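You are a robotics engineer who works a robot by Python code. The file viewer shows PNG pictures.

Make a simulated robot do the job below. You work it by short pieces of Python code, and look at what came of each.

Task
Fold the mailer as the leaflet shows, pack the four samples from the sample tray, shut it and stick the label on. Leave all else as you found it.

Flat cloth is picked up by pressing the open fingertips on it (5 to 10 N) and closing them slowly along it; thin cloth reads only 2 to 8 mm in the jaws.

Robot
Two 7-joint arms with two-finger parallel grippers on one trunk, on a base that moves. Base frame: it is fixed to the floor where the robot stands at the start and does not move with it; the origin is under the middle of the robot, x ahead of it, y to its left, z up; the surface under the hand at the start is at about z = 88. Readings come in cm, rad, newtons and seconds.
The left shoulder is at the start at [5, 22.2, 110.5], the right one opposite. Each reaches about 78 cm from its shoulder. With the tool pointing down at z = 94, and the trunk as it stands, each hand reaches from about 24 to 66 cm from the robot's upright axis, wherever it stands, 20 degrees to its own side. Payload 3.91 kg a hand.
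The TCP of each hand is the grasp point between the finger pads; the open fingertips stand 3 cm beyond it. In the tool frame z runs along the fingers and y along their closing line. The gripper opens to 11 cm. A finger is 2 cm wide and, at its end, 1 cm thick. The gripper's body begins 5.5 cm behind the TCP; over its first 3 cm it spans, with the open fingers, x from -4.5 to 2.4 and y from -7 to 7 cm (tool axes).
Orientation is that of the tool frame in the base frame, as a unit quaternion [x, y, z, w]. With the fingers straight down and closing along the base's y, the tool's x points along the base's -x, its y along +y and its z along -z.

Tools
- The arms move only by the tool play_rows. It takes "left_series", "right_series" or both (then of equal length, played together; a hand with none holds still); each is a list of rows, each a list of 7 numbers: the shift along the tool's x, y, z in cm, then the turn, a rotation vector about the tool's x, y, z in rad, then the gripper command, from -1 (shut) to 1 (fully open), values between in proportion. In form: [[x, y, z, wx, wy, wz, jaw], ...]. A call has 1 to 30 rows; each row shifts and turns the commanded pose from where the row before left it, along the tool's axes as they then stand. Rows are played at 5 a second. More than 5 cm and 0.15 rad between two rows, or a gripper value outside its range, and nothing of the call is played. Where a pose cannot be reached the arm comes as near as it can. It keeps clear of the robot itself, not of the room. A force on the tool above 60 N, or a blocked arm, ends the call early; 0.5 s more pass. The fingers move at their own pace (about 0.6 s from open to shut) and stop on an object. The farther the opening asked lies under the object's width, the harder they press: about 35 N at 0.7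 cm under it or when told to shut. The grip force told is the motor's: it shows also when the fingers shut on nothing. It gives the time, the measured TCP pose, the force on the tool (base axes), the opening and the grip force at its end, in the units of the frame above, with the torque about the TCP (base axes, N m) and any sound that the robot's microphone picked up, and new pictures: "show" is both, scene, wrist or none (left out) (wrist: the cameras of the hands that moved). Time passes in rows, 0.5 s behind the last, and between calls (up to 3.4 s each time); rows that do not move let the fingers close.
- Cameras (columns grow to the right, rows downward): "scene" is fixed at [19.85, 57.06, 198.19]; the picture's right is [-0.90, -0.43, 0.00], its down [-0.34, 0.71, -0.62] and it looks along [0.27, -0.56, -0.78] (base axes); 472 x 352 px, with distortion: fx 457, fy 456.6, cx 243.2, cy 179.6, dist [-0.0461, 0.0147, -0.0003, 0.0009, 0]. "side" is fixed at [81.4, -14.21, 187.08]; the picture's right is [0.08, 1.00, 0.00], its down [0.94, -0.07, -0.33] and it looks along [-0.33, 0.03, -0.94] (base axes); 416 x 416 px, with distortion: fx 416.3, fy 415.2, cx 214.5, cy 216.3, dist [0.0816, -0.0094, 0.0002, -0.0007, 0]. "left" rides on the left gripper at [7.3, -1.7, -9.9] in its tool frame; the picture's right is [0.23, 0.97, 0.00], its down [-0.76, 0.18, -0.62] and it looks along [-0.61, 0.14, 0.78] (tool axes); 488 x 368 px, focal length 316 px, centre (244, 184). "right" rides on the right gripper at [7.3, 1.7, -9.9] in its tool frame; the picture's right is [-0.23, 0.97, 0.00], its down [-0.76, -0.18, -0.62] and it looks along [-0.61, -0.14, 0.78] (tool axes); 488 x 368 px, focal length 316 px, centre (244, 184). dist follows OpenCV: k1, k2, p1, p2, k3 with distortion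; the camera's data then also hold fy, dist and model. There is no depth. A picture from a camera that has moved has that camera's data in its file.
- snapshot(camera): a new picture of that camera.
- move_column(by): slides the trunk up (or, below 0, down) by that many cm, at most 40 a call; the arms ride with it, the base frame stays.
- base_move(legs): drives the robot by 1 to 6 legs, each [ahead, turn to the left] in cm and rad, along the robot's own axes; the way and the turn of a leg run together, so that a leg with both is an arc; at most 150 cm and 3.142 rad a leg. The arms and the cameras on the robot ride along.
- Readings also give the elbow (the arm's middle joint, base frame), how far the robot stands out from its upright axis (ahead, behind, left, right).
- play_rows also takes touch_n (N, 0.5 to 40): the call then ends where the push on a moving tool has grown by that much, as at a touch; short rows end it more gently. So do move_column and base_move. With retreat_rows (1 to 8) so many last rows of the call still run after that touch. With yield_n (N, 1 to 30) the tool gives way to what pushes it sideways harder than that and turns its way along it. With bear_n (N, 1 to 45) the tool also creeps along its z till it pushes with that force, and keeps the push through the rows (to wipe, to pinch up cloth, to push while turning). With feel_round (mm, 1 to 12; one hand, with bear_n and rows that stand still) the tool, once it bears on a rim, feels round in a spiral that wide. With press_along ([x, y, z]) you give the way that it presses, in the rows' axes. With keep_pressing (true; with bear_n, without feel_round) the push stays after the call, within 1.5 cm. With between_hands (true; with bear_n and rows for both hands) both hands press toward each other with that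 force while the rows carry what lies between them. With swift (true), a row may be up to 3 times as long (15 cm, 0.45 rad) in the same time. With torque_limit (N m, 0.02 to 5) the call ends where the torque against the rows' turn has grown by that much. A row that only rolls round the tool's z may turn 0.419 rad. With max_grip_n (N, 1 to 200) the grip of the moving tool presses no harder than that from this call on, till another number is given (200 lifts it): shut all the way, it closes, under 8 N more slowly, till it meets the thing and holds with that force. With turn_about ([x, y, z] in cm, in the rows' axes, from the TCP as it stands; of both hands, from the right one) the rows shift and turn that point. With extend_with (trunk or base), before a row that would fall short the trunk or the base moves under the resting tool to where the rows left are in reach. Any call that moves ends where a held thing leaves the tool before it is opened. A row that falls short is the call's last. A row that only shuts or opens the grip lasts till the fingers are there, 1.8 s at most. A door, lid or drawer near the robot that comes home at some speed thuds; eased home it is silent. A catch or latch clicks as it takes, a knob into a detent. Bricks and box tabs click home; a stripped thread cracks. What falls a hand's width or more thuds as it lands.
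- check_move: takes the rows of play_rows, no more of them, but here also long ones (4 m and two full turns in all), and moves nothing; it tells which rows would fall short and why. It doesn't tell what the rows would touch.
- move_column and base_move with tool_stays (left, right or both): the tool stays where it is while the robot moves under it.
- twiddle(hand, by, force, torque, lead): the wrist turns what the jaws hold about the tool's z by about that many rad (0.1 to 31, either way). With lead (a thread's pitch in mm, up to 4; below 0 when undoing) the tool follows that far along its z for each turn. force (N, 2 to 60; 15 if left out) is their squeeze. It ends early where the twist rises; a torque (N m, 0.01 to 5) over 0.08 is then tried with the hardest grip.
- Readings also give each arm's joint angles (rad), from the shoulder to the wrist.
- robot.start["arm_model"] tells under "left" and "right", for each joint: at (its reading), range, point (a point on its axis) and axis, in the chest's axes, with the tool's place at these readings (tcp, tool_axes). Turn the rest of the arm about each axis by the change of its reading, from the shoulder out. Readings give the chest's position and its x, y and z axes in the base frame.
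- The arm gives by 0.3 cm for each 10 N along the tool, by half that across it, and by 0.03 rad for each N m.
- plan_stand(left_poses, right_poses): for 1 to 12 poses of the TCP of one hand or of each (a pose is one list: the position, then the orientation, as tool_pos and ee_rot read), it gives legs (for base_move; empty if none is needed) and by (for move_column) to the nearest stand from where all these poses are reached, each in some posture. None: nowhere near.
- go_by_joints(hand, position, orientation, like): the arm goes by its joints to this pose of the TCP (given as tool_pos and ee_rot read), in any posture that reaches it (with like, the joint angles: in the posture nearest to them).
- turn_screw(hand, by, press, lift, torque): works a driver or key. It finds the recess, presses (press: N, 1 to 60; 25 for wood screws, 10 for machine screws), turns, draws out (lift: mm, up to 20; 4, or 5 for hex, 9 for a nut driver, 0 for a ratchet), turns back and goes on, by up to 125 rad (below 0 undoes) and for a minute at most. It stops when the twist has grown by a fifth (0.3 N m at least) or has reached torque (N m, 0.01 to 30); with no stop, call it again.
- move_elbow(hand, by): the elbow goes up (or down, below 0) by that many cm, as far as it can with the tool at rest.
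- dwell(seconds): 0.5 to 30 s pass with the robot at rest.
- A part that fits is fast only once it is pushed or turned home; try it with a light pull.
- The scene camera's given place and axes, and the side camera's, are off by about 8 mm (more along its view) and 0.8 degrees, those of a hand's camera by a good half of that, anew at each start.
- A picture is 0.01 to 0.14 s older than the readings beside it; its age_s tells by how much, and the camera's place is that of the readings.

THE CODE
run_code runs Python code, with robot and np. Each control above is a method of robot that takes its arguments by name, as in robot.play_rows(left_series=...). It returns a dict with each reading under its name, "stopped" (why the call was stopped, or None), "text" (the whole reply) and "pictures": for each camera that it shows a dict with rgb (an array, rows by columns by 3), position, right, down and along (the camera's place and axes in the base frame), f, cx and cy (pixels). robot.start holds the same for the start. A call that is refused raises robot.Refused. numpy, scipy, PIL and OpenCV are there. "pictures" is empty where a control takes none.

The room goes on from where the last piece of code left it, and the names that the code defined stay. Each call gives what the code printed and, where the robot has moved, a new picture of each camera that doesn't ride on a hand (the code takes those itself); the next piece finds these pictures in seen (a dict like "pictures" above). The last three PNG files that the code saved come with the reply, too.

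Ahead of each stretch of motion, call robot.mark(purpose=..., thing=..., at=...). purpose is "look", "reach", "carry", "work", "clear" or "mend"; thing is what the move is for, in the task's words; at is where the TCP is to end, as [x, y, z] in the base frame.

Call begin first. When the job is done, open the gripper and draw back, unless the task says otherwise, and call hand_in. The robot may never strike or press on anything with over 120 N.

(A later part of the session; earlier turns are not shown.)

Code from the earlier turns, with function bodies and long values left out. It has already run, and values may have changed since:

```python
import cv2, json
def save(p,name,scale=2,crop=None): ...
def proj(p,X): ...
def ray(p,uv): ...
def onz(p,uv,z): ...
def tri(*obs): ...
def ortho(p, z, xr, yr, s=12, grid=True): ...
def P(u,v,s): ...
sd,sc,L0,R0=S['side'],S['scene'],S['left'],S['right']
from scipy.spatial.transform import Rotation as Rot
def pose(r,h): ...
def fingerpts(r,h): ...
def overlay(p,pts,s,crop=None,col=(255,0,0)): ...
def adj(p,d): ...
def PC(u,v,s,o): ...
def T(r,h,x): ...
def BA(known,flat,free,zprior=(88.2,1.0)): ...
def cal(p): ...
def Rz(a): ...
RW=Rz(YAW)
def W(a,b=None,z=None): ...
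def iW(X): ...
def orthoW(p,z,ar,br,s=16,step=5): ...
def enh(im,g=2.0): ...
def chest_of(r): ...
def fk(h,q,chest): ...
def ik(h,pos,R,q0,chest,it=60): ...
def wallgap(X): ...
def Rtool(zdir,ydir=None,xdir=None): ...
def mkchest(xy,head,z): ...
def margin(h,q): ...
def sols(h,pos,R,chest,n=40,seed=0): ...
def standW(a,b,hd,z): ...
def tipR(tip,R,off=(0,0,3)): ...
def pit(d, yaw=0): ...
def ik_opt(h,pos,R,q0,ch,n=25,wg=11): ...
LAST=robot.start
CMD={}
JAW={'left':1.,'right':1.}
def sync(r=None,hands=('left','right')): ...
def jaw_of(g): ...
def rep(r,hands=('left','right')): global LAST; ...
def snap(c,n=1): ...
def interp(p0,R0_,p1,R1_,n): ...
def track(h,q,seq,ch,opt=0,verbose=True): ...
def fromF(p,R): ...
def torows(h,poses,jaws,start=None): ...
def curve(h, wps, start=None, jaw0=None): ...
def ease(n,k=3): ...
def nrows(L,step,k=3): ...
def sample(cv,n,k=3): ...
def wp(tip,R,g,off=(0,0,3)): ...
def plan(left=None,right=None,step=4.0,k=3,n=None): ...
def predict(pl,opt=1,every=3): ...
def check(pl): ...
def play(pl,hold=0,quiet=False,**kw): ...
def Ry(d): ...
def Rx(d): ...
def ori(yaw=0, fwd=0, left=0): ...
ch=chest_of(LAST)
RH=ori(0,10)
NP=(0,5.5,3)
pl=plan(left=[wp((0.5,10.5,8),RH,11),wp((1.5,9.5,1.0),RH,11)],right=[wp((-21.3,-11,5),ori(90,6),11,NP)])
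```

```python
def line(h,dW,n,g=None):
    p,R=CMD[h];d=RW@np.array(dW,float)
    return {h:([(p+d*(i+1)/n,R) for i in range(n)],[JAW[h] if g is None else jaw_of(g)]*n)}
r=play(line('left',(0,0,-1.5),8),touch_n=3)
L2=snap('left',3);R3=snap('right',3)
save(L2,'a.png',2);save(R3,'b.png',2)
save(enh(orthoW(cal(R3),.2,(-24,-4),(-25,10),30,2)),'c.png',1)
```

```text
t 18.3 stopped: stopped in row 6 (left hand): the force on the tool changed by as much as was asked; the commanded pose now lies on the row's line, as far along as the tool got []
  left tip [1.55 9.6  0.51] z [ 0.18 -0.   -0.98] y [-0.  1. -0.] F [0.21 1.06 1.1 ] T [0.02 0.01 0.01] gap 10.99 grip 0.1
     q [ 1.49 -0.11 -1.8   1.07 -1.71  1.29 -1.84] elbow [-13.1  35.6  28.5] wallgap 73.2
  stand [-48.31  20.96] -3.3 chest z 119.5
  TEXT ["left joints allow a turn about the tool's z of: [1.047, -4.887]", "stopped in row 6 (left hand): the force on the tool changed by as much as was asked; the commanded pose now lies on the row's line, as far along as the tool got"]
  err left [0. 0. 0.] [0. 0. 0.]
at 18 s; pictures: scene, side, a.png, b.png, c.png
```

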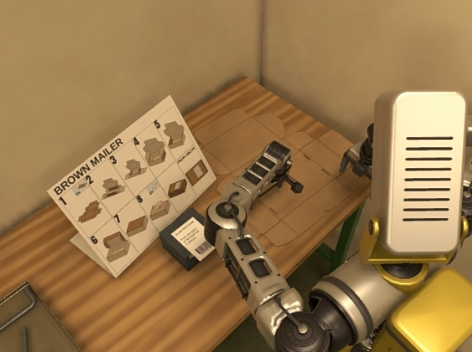

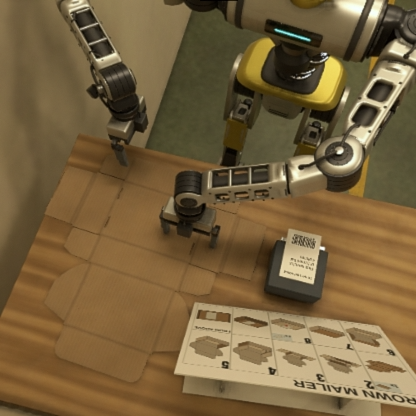

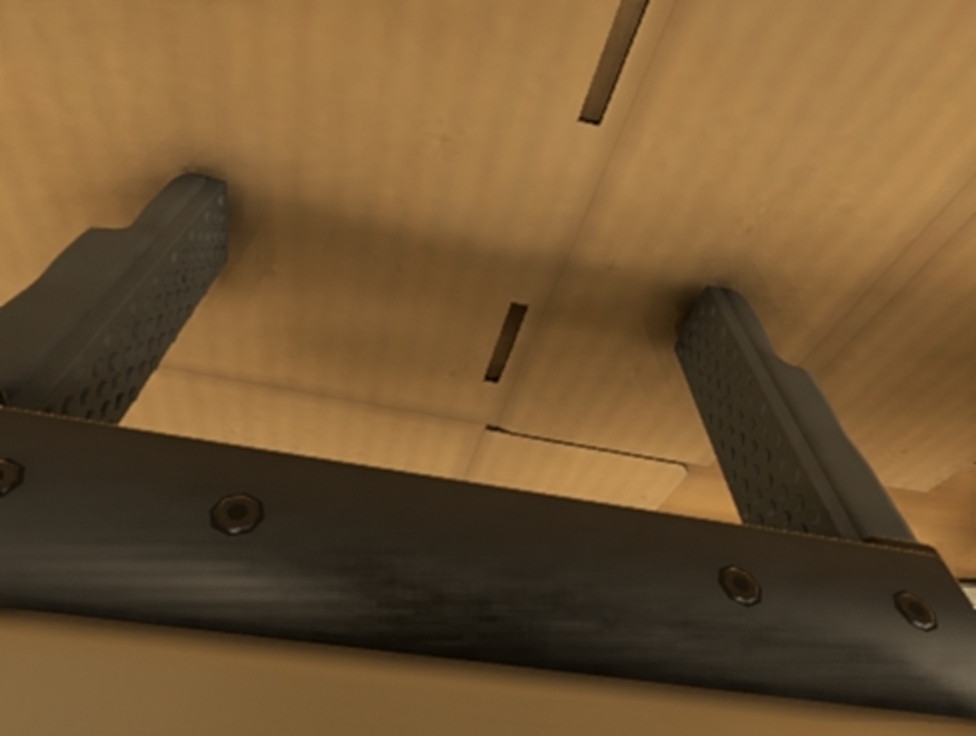

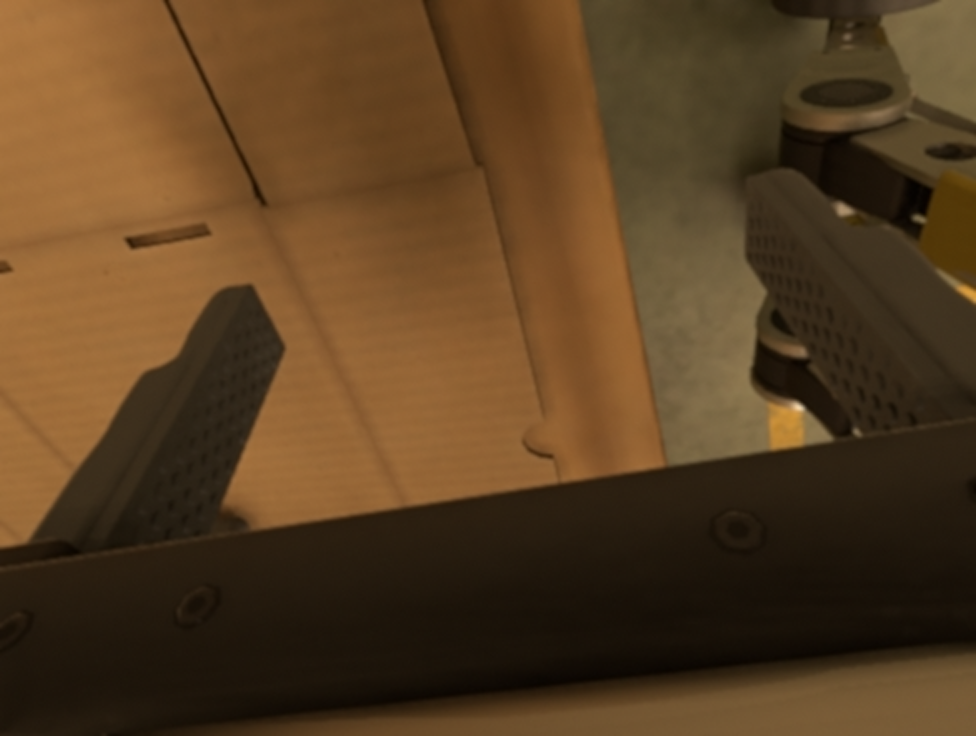

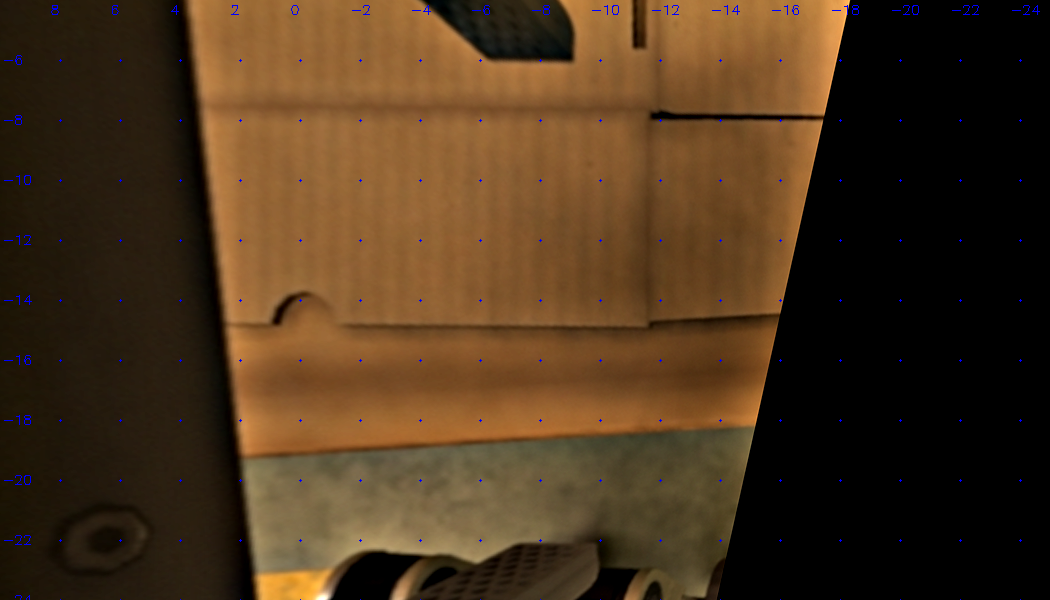

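```python
t0=iW(CMD['left'][0]+3*CMD['left'][1][:,2]);print(t0)
pl=plan(left=[wp(t0+(0,0,-.2),RH,11),wp(t0+(-.8,-1.7,-.2),RH,11),wp(t0+(-5.5,-2.5,-.2),RH,11)],step=0.9)
ps,js=pl['left'];pl={'left':([wp(t0+(0,0,-.2),RH,11)[:2]]+ps,[1]+list(js))}
robot.mark(purpose='carry',thing='mailer blank (front wall over the table edge)',at=list(ps[-1][0]))
r=play(pl,bear_n=9,keep_pressing=True,hold=1)
R4=snap('right',3);save(R4,'a.png',2)
save(enh(orthoW(cal(R4),.3,(-24,-4),(-25,10),30,2)),'c.png',1)
```

```text
[1.55 9.6  0.51]
t 21.0 stopped: None []
  left tip [-3.48  7.05  0.42] z [ 0.18  0.   -0.98] y [-0.  1.  0.] F [ 5.24  1.22 12.7 ] T [-0.08 -0.09  0.08] gap 10.98 grip 0.0
     q [ 1.5  -0.15 -1.81  1.22 -1.75  1.31 -1.66] elbow [-13.3  34.5  28.7] wallgap 72.1
  stand [-48.31  20.96] -3.3 chest z 119.5
  TEXT ["left joints allow a turn about the tool's z of: [1.222, -5.061]"]
  err left [0. 0. 0.] [0. 0. 0.]
at 21 s; pictures: scene, side, a.png, c.png
```

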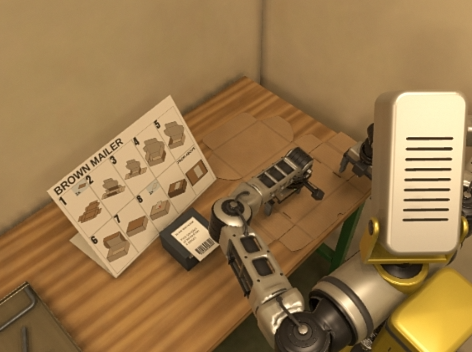

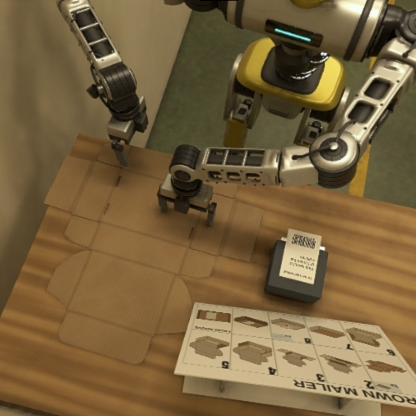

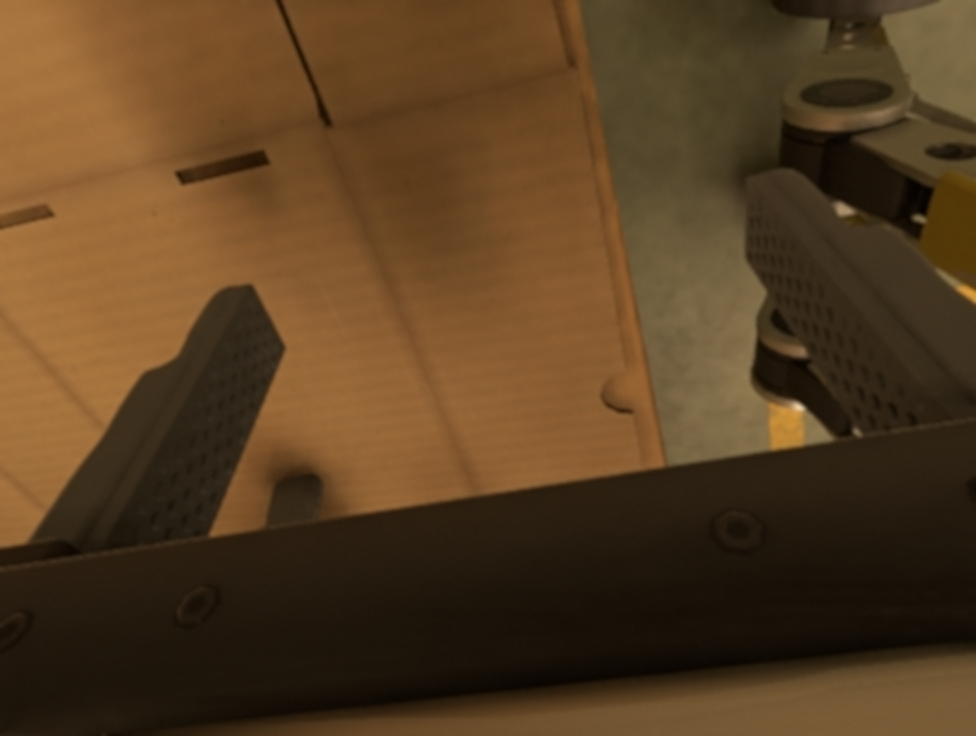

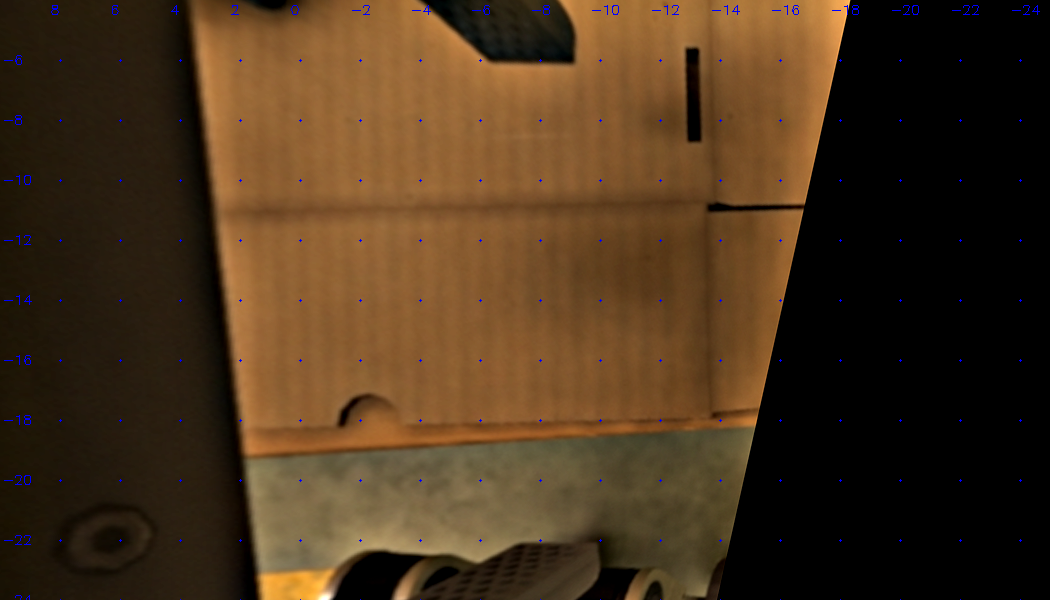

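```python
def getseen():
    o={}
    for c in('scene','side'):
        p=snap(c,3);o[c]=cal(p)
    return o
ZB=0.25
BOX=dict(a=-3.33,b=-2.15,yaw=1.1,z=ZB,F=0,B=0,L=0,T=0,eFL=0,eFR=0,eBL=0,eBR=0,sL=0,sR=0,p1L=0,p1R=0,p2L=0,p2R=0,dL=0,dR=0)
def hinge(T,pt,ax,deg):
    M=np.eye(4);R=Rot.from_rotvec(np.radians(deg)*np.array(ax,float)).as_matrix();pt=np.array([*pt,0.]);M[:3,:3]=R;M[:3,3]=pt-R@pt;return T@M
def frames(S_):
    T0=np.eye(4);T0[:3,:3]=Rz(np.radians(S_['yaw']));T0[:3,3]=[S_['a'],S_['b'],S_['z']]
    F={'base':T0};F['F']=hinge(T0,(-7.55,0),(0,1,0),S_['F']);F['B']=hinge(T0,(7.55,0),(0,-1,0),S_['B'])
    F['L']=hinge(F['B'],(14.9,0),(0,-1,0),S_['L']);F['T']=hinge(F['L'],(29.9,0),(0,-1,0),S_['T'])
    for n,s in(('L',1),('R',-1)):
        F['eF'+n]=hinge(F['F'],(0,s*11.55),(s,0,0),S_['eF'+n]);F['eB'+n]=hinge(F['B'],(0,s*11.55),(s,0,0),S_['eB'+n])
        F['s'+n]=hinge(T0,(0,s*11.8),(s,0,0),S_['s'+n]);F['p1'+n]=hinge(F['s'+n],(0,s*19.1),(s,0,0),S_['p1'+n]);F['p2'+n]=hinge(F['p1'+n],(0,s*19.8),(s,0,0),S_['p2'+n])
        F['d'+n]=hinge(F['L'],(0,s*10.7),(s,0,0),S_['d'+n])
    return F
POLY={'base':[(-7.55,-11.8),(7.55,-11.8),(7.55,11.8),(-7.55,11.8)],'F':[(-7.55,-11.55),(-14.85,-11.55),(-14.85,11.55),(-7.55,11.55)],
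'B':[(7.55,-11.55),(14.9,-11.55),(14.9,11.55),(7.55,11.55)],'L':[(14.9,-10.7),(29.9,-10.7),(29.9,10.7),(14.9,10.7)],
'T':[(29.9,-10.3),(35,-10.1),(36.2,-9.6),(36.7,-8.4),(36.7,8.4),(36.2,9.6),(35,10.1),(29.9,10.3)]}
for n,s in(('L',1),('R',-1)):
    m=lambda l:[(a,s*b) for a,b in l]
    e=[(7.95,11.55),(7.95,18.7),(13.2,18.7),(14.4,16.4),(14.65,11.55)]
    POLY['eB'+n]=m(e);POLY['eF'+n]=m([(-a,b) for a,b in e])
    POLY['s'+n]=m([(-7.75,11.8),(-7.75,19.1),(7.75,19.1),(7.75,11.8)]);POLY['p1'+n]=m([(-7.35,19.1),(-7.35,19.8),(7.35,19.8),(7.35,19.1)])
    POLY['p2'+n]=m([(-7.35,19.8),(-7.05,26.8),(7.05,26.8),(7.35,19.8)])
    POLY['d'+n]=m([(15.3,10.7),(15.6,12.2),(16.8,14),(18.6,15.7),(21.5,17.15),(27,17.2),(29.2,10.7)])
def bp(S_,k,pt,F=None):
    F=F or frames(S_);pt=np.atleast_2d(np.array(pt,float))
    if pt.shape[1]==2: pt=np.c_[pt,np.zeros(len(pt))]
    o=pt@F[k][:3,:3].T+F[k][:3,3]
    return o[0] if len(o)==1 else o
def draw(p,S_,s=3,crop=None,keys=None,g=1.0):
    im=p['rgb'];o=np.zeros(2)
    if crop: im=im[crop[1]:crop[3],crop[0]:crop[2]];o=np.array(crop[:2])
    im=cv2.resize(im,None,fx=s,fy=s,interpolation=cv2.INTER_CUBIC)
    if g!=1: im=enh(im,g)
    F=frames(S_)
    for k in (POLY if keys is None else keys):
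        X=bp(S_,k,POLY[k],F);X=np.vstack([X,X[:1]])
        for i in range(len(X)-1):
            n=max(2,int(np.linalg.norm(X[i+1]-X[i])/.7))
            Y=W(np.linspace(X[i],X[i+1],n))
            ok=(Y-p['position'])@p['along']>2
            for q in ((proj(p,Y[ok])-o+.5)*s-.5):
                if abs(q).max()<5000: cv2.circle(im,(int(round(q[0])),int(round(q[1]))),1,(0,255,255),-1)
    return im
V=getseen()
save(draw(V['side'],BOX,4,(20,110,300,400),g=1.6),'a.png',1)
d=np.abs(V['side']['rgb'].astype(int)-sd['rgb'].astype(int)).max(2)
save(np.clip(d*5,0,255).astype(np.uint8),'b.png',2)
L3=snap('left',3);save(draw(cal(L3),BOX,2),'c.png',1)
```

```text
at 21 s; pictures: a.png, b.png, c.png
```

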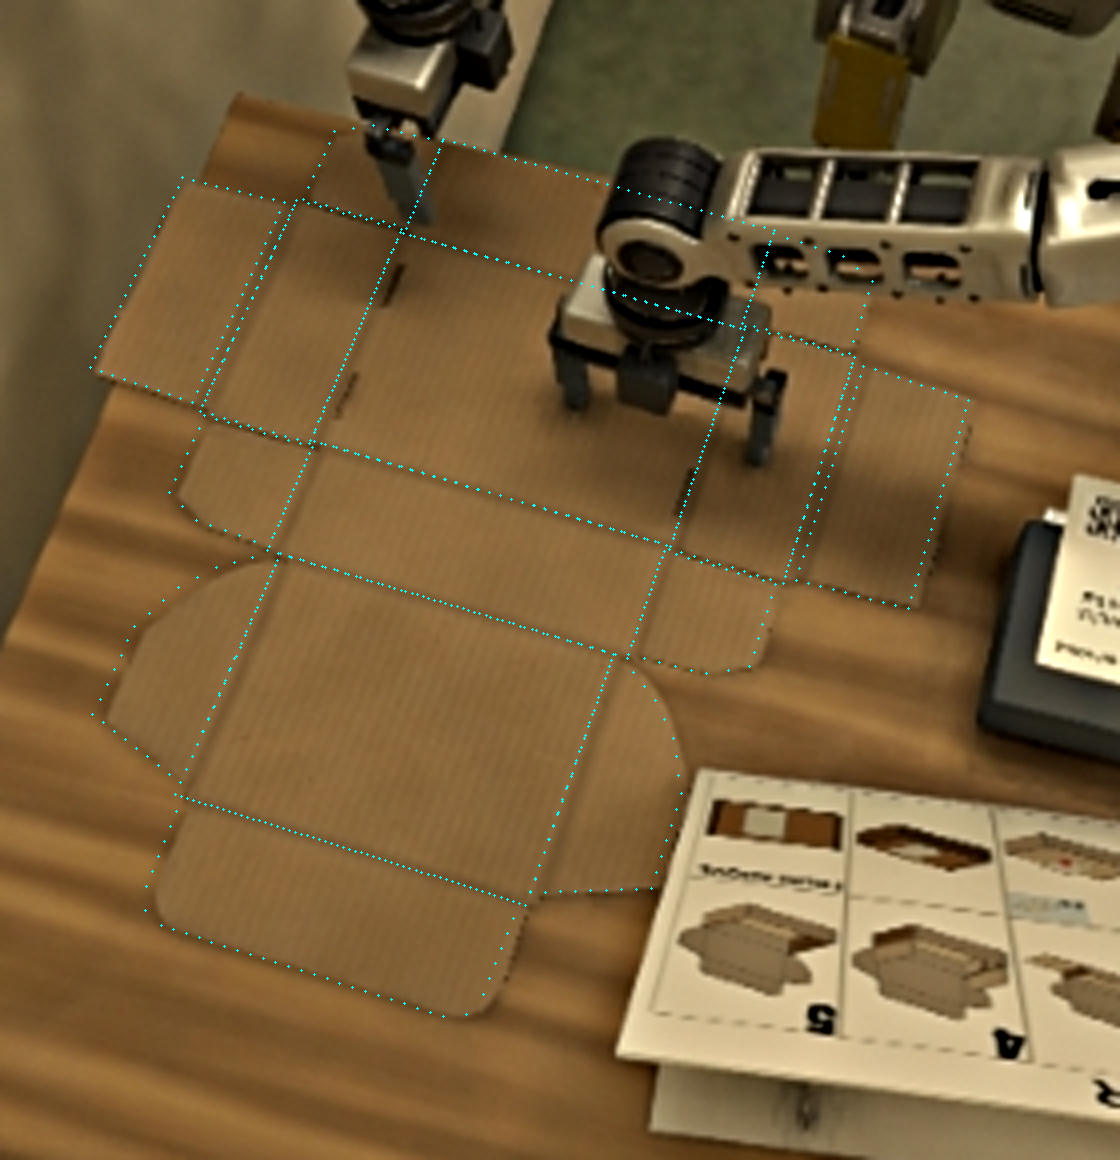

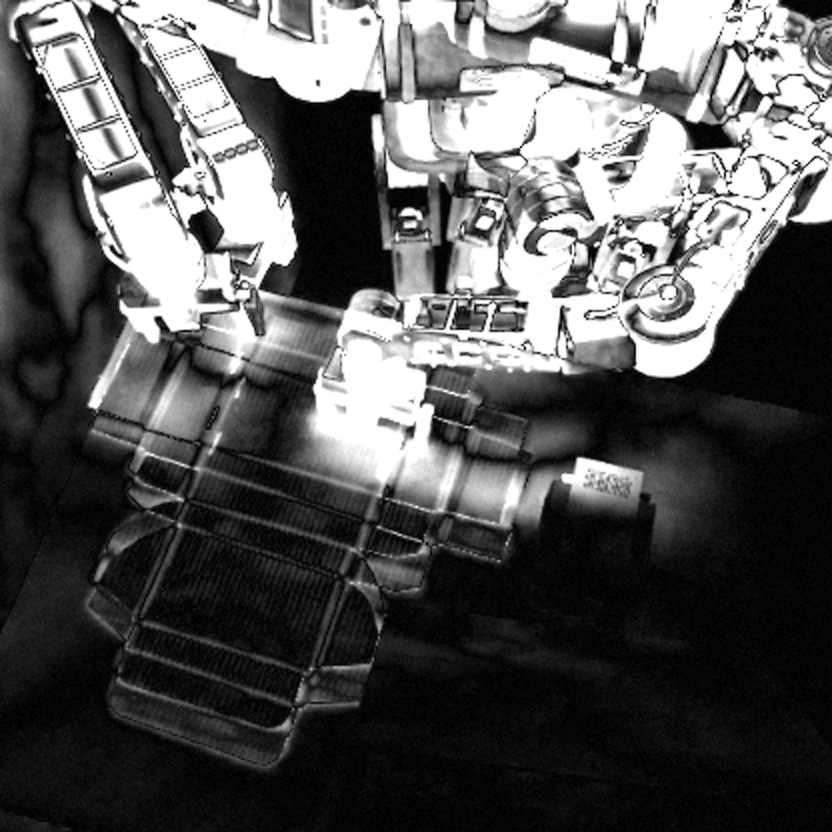

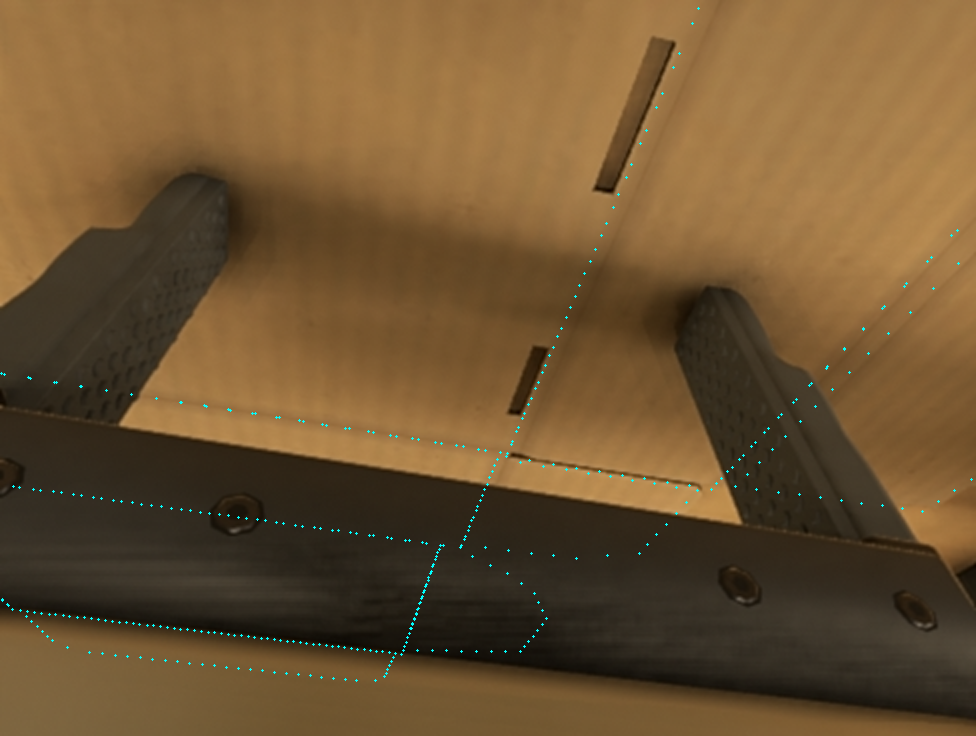

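```python
BOX.update(b=-1.87)
print(bp(BOX,'F',(-14.85,-5.2)),bp(BOX,'F',(-7.55,-5.2)))
Rf=ori(90+1.1,3)
robot.mark(purpose='reach',thing='front wall of the mailer',at=list(tipR((-18.4,-7,.15),Rf,NP)))
pl=plan(right=[wp((-18.45,-7,0.7),Rf,11,NP)],step=2.5);predict(pl)
r=play(pl)
r=play(line('right',(0,0,-.9),7),touch_n=2)
def pt(h,off,r=None):
    p,R=pose(r or LAST,h);return iW(p+R@np.array(off,float))
print(pt('right',NP))
R5=snap('right',3);save(draw(cal(R5),BOX,2),'a.png',1);save(R5,'b.png',6,(330,50,450,170))
```

```text
[-18.08  -7.35   0.25] [-10.78  -7.21   0.25]
 pred right 5 rows [ 1.37  1.14 -1.65  2.12  1.31 -1.36 -0.64] e 0.000 margin 0.26 wallgap 8 elbow [-32. -29.  28.] wrist [-14.  -7.  23.]
t 22.3 stopped: None []
  right tip [-12.98  -6.89   0.86] z [ 0.05  0.   -1.  ] y [-1.   -0.02 -0.05] F [ 0.61  0.36 -0.1 ] T [ 0.01 -0.02 -0.01] gap 11.01 grip 0.0
     q [ 1.42  1.14 -1.72  2.12  1.32 -1.33 -0.63] elbow [-32.5 -28.7  28.8] wallgap 10.1
  stand [-48.31  20.96] -3.3 chest z 119.51
  TEXT ["right joints allow a turn about the tool's z of: [3.665, -2.269]"]
  err right [-0.03 -0.01 -0.12] [ 0.16 -0.11 -0.04]
t 24.0 stopped: stopped in row 6 (right hand): the force on the tool changed by as much as was asked; the commanded pose now lies on the row's line, as far along as the tool got []
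  right tip [-12.83  -6.85   0.36] z [ 0.06  0.   -1.  ] y [-1.   -0.02 -0.06] F [-0.42 -0.29  0.3 ] T [ 0.03 -0.01 -0.04] gap 11.01 grip 0.0
     q [ 1.41  1.13 -1.72  2.12  1.31 -1.32 -0.63] elbow [-31.9 -28.6  28.7] wallgap 10.2
  stand [-48.31  20.96] -3.3 chest z 119.51
  TEXT ["right joints allow a turn about the tool's z of: [3.665, -2.269]", "stopped in row 6 (right hand): the force on the tool changed by as much as was asked; the commanded pose now lies on the row's line, as far along as the tool got"]
  err right [0. 0. 0.] [0. 0. 0.]
[-18.32  -6.95   0.06]
at 24 s; pictures: scene, side, a.png, b.png
```

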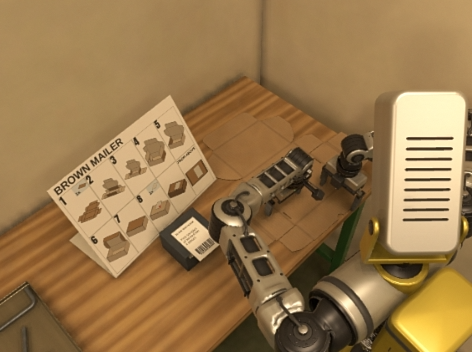

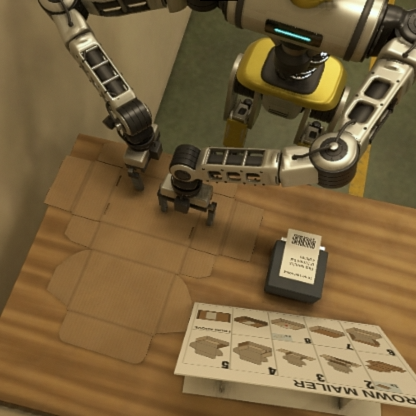

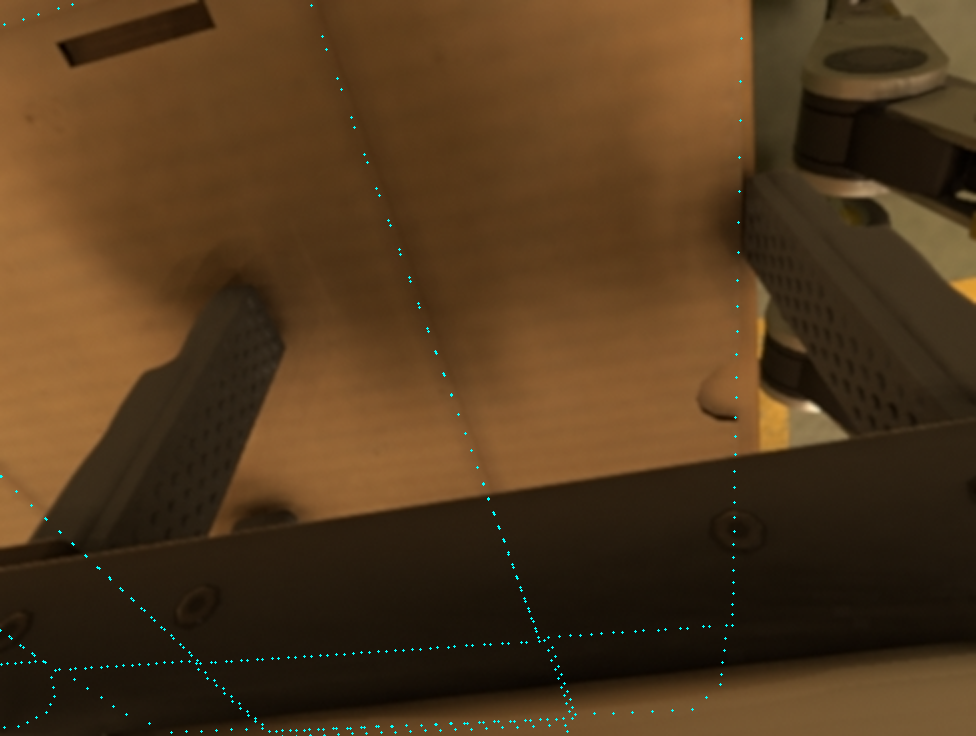

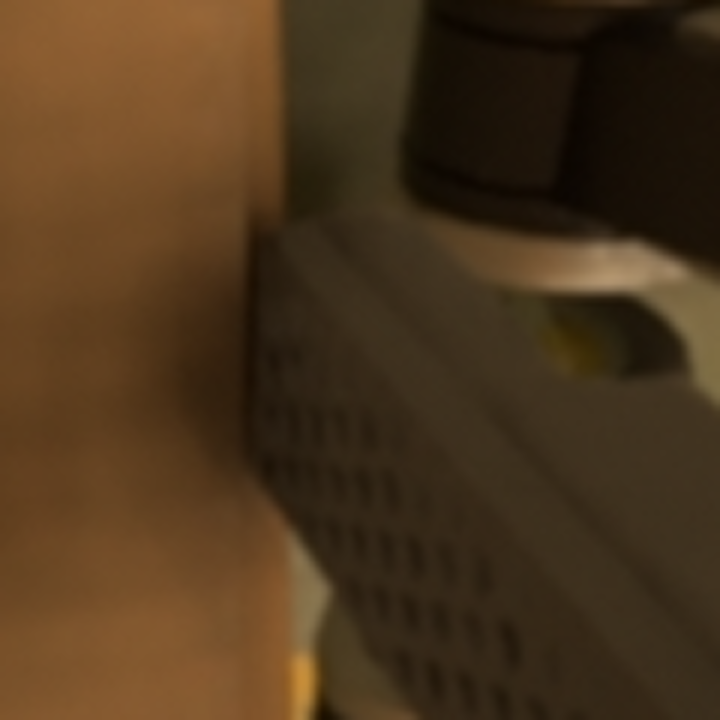

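```python
r=play(line('right',(0.45,0,0),2),hold=3)
print(pt('right',NP));rep(r,['left']);
```

```text
t 25.0 stopped: None []
  right tip [-12.71  -6.86   0.3 ] z [ 0.05  0.   -1.  ] y [-1.   -0.02 -0.05] F [-5.32 -2.56 -0.1 ] T [-0.02  0.15  0.1 ] gap 11.01 grip 0.2
     q [ 1.41  1.12 -1.72  2.1   1.32 -1.33 -0.64] elbow [-31.6 -28.5  29. ] wallgap 10.2
  stand [-48.31  20.96] -3.3 chest z 119.43
  TEXT ["right joints allow a turn about the tool's z of: [3.665, -2.269]"]
  err right [-0.31 -0.01 -0.06] [-0.2   0.54  0.25]
[-18.21  -6.99   0.05]
t 25.0 stopped: None []
  left tip [-3.66  7.2   0.41] z [ 0.18  0.   -0.98] y [-0.  1. -0.] F [ 3.46 -0.5   9.7 ] T [-0.12 -0.1   0.07] gap 10.98 grip 0.1
     q [ 1.5  -0.15 -1.81  1.22 -1.74  1.31 -1.66] elbow [-13.3  34.5  28.7] wallgap 72.1
  stand [-48.31  20.96] -3.3 chest z 119.43
at 25 s; pictures: scene, side
```

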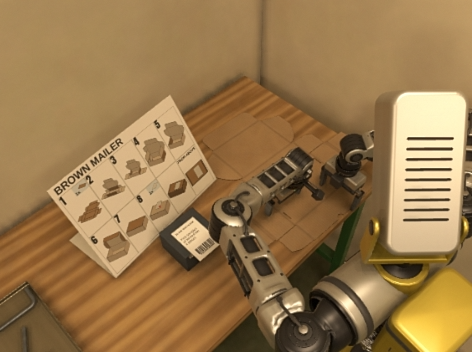

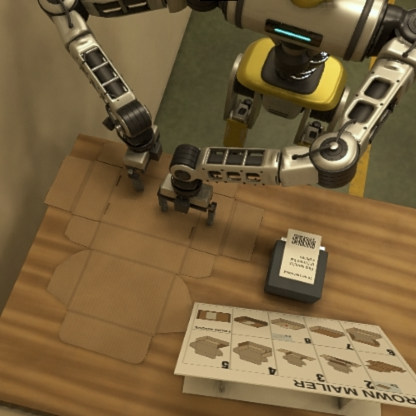

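```python
HF=np.array([-10.9,-6.99,0.18]);yb=1.1
def fw(th,phi,d,bias):
    t,f=np.radians(th),np.radians(phi)
    v=7.31*np.array([-np.cos(t),0,np.sin(t)])+d*np.array([np.sin(f),0,-np.cos(f)])+bias*np.array([np.cos(f),0,np.sin(f)])
    R=RW@Rz(np.radians(yb))@RW.T@ori(90,phi)
    return tipR(HF+Rz(np.radians(yb))@v,R,NP),R
print((fw(0,3,.12,.3)[0]-CMD['right'][0])@RW)
ps=[fw(th,3+th*.4,.12+th*.008,.3) for th in(1.5,4,8,13,18.5,24)]
robot.mark(purpose='work',thing='front wall of the mailer (fold up)',at=list(fw(70,20,1.8,0)[0]))
r=play({'right':(ps,[1]*len(ps))})
R6=snap('right',2);BOX['F']=24;save(draw(cal(R6),BOX,2),'a.png',1)
```

```text
[-0.02 -0.16 -0.  ]
t 26.8 stopped: None []
  right tip [-11.91  -6.98   4.16] z [ 0.22  0.   -0.98] y [-0.98 -0.02 -0.22] F [-0.07 -0.35 -0.2 ] T [-0.02  0.02  0.  ] gap 11.01 grip 0.1
     q [ 1.46  1.22 -1.67  2.24  1.22 -1.31 -0.57] elbow [-34.3 -29.7  29.9] wallgap 9.2
  stand [-48.31  20.96] -3.3 chest z 119.43
  TEXT ["right joints allow a turn about the tool's z of: [3.491, -2.443]"]
  err right [-0.06  0.04  0.05] [-0.12 -0.08 -0.18]
at 27 s; pictures: scene, side, a.png
```

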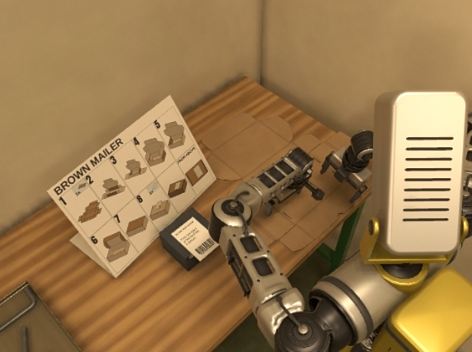

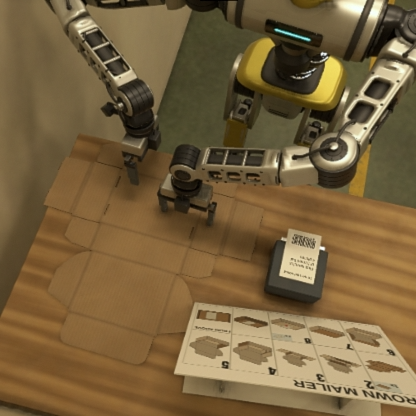

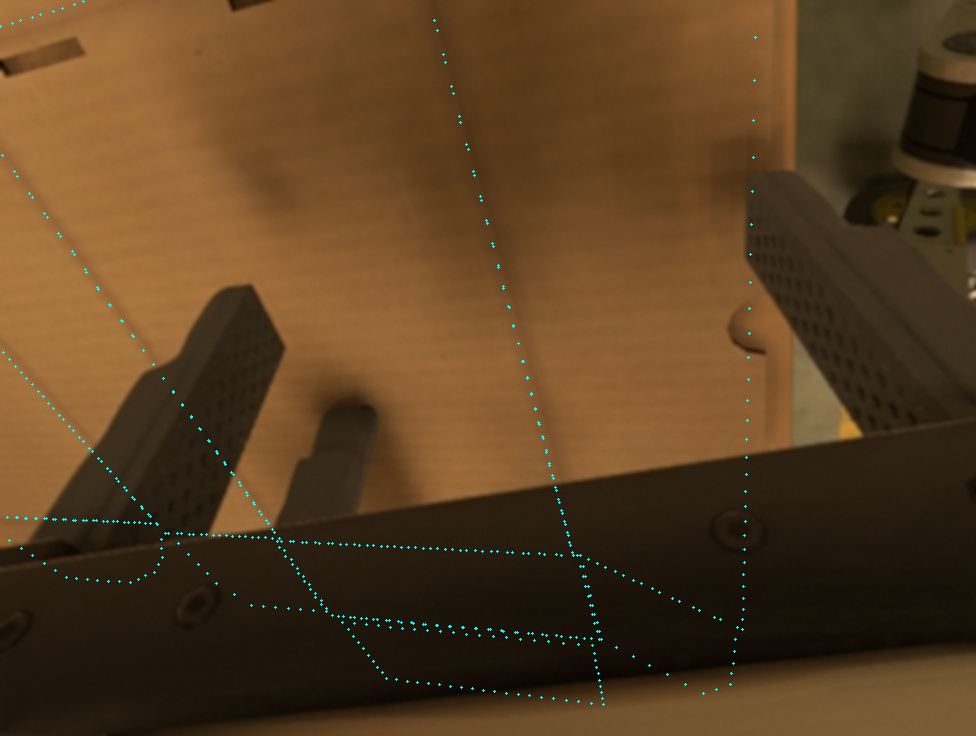

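```python
BOX['F']=0
save(enh(orthoW(cal(R6),.25,(-22,-4),(-18,6),40,2)),'a.png',1)
V=getseen();save(draw(V['scene'],BOX,6,(220,110,400,260),g=1.6),'b.png',1)
rep(robot.snapshot(camera='left') if False else LAST,['left']);
```

```text
t 26.8 stopped: None []
  left tip [-3.67  7.22  0.41] z [ 0.18  0.   -0.98] y [-0.01  1.   -0.  ] F [ 3.18 -0.08 10.3 ] T [-0.1  -0.07  0.16] gap 10.98 grip 0.2
     q [ 1.5  -0.15 -1.81  1.22 -1.74  1.31 -1.65] elbow [-13.3  34.5  28.7] wallgap 72.1
  stand [-48.31  20.96] -3.3 chest z 119.43
at 27 s; pictures: a.png, b.png
```

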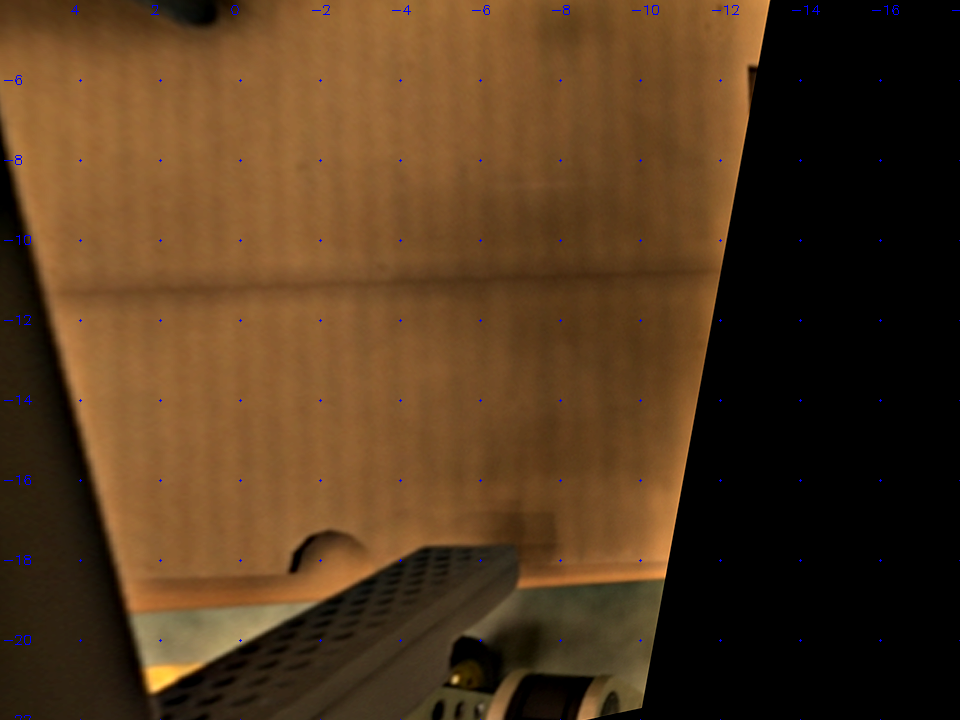

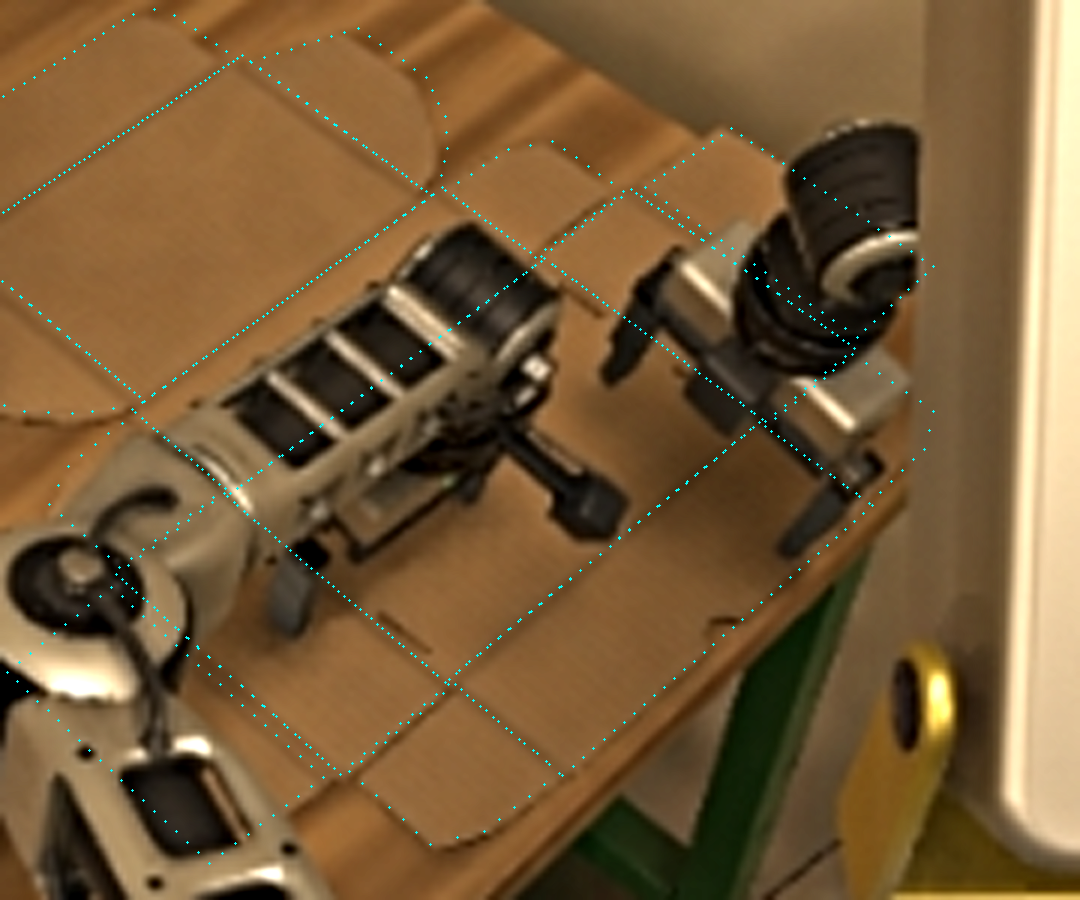

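```python
sync(hands=['left']);t0=pt('left',(0,0,3))
pl=plan(left=[wp(t0+(-4.0,-0.2,-.3),RH,11)],right=[wp((-22,-10,1.5),ori(91,13),11,NP)],n=5)
# keep the press from the first row on
p0=CMD['left'][0];pl['left']=([(np.r_[p[:2],p0[2]-.3],R) for p,R in pl['left'][0]],pl['left'][1])
predict(pl)
robot.mark(purpose='carry',thing='mailer blank (front wall over the table edge)',at=list(pl['left'][0][-1][0]))
r=play(pl,hold=2)
R6=snap('right',2);save(enh(orthoW(cal(R6),.25,(-25,-6),(-20,4),40,2)),'a.png',1)
```

```text
pred left 5 rows [ 1.42 -0.12 -1.73  1.37 -1.87  1.41 -1.54] e 0.000 margin 0.26 wallgap 45 elbow [-13.  35.  27.] wrist [-11.   7.  22.]
 pred right 5 rows [ 1.2   1.42 -1.5   2.38  1.13 -1.27 -0.64] e 0.000 margin 0.14 wallgap 8 elbow [-41. -31.  29.] wrist [-22. -10.  24.]
t 28.3 stopped: None []
  left tip [-7.46  6.97  0.42] z [ 0.18  0.   -0.98] y [0. 1. 0.] F [ 6.29  2.85 16.4 ] T [-0.12 -0.11  0.  ] gap 10.98 grip 0.0
     q [ 1.51 -0.14 -1.82  1.37 -1.77  1.32 -1.52] elbow [-13.1  34.8  29. ] wallgap 72.4
  right tip [-16.62 -10.02   2.71] z [ 0.23 -0.01 -0.97] y [-0.97 -0.02 -0.23] F [ 0.02 -1.08  0.1 ] T [ 0.01  0.01 -0.01] gap 11.01 grip 0.0
     q [ 1.4   1.42 -1.7   2.38  1.13 -1.25 -0.61] elbow [-40.3 -31.2  30.2] wallgap 8.1
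  stand [-48.31  20.96] -3.3 chest z 119.34
  TEXT ["left joints allow a turn about the tool's z of: [1.396, -5.061]", "right joints allow a turn about the tool's z of: [3.491, -2.269]"]
  err left [ 0.18 -0.05  0.31] [ 0.02 -0.53 -0.07]
  err right [ 0.02 -0.1  -0.03] [-0.3 -0.1 -0.2]
at 28 s; pictures: scene, side, a.png
```

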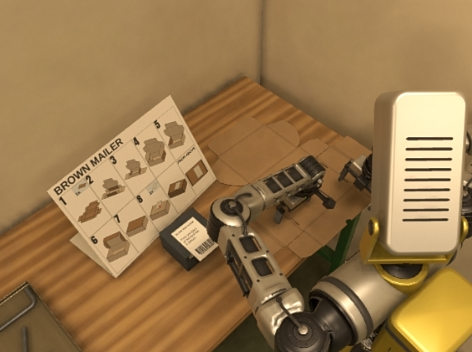

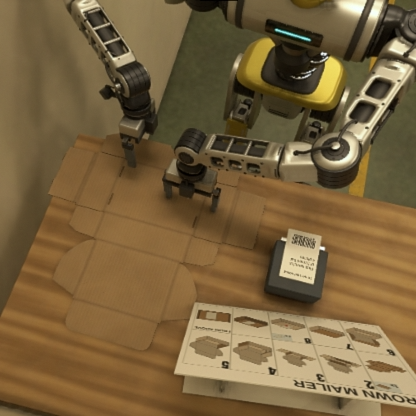

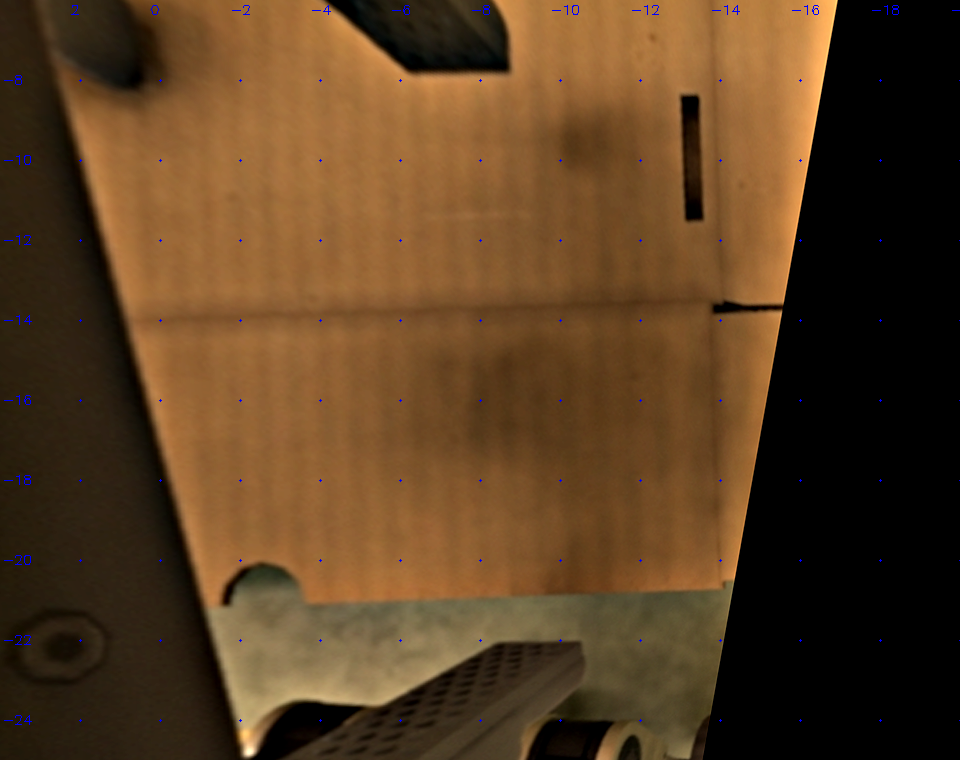

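```python
BOX.update(a=-6.35,b=-2.3,yaw=1.9);yb=1.9
HF=np.array([-13.62,-10,0.18])
def pose_wp(pr,g): return (pr[0],pr[1],jaw_of(g))
w=[pose_wp(fw(0,18,.3,-.6),11),pose_wp(fw(-2,18,1.8,-.3),11),pose_wp(fw(2,18,1.8,.15),11),pose_wp(fw(10,18,1.8,.15),11),pose_wp(fw(20,18,1.8,.15),11)]
pl=plan(right=w,step=1.0,k=2);predict(pl)
for p,R in pl['right'][0]: print(iW(p+R@np.array(NP)),end=' ')
robot.mark(purpose='work',thing='front wall of the mailer (fold up)',at=list(fw(70,18,1.8,0)[0]))
r=play(pl,hold=4)
R6=snap('right',2);BOX['F']=20;save(draw(cal(R6),BOX,2),'a.png',1)
```

```text
pred right 10 rows [ 0.98  1.42 -1.27  2.36  1.05 -1.23 -0.66] e 0.000 margin 0.12 wallgap 8 elbow [-41. -31.  28.] wrist [-21. -10.  24.]
[-21.95 -10.05   1.32] [-21.81 -10.15   0.9 ] [-21.59 -10.23   0.25] [-21.35 -10.26  -0.5 ] [-21.05 -10.25  -1.35] [-20.48 -10.23  -1.75] [-20.18 -10.22  -0.92] [-20.08 -10.21  -0.02] [-19.9  -10.21   0.67] [-19.79 -10.2    1.01] t 31.1 stopped: None []
  right tip [-14.88 -10.     2.68] z [ 0.31  0.01 -0.95] y [-0.95 -0.03 -0.31] F [-2.11 -1.43 -2.9 ] T [-0.03 -0.02  0.11] gap 11.01 grip 0.1
     q [ 1.36  1.42 -1.69  2.37  1.05 -1.18 -0.61] elbow [-40.1 -31.1  29.8] wallgap 8.2
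  stand [-48.31  20.96] -3.3 chest z 119.34
  TEXT ["right joints allow a turn about the tool's z of: [3.665, -2.269]"]
  err right [-0.32  0.04 -0.03] [-0.1   0.19 -0.11]
at 31 s; pictures: scene, side, a.png
```

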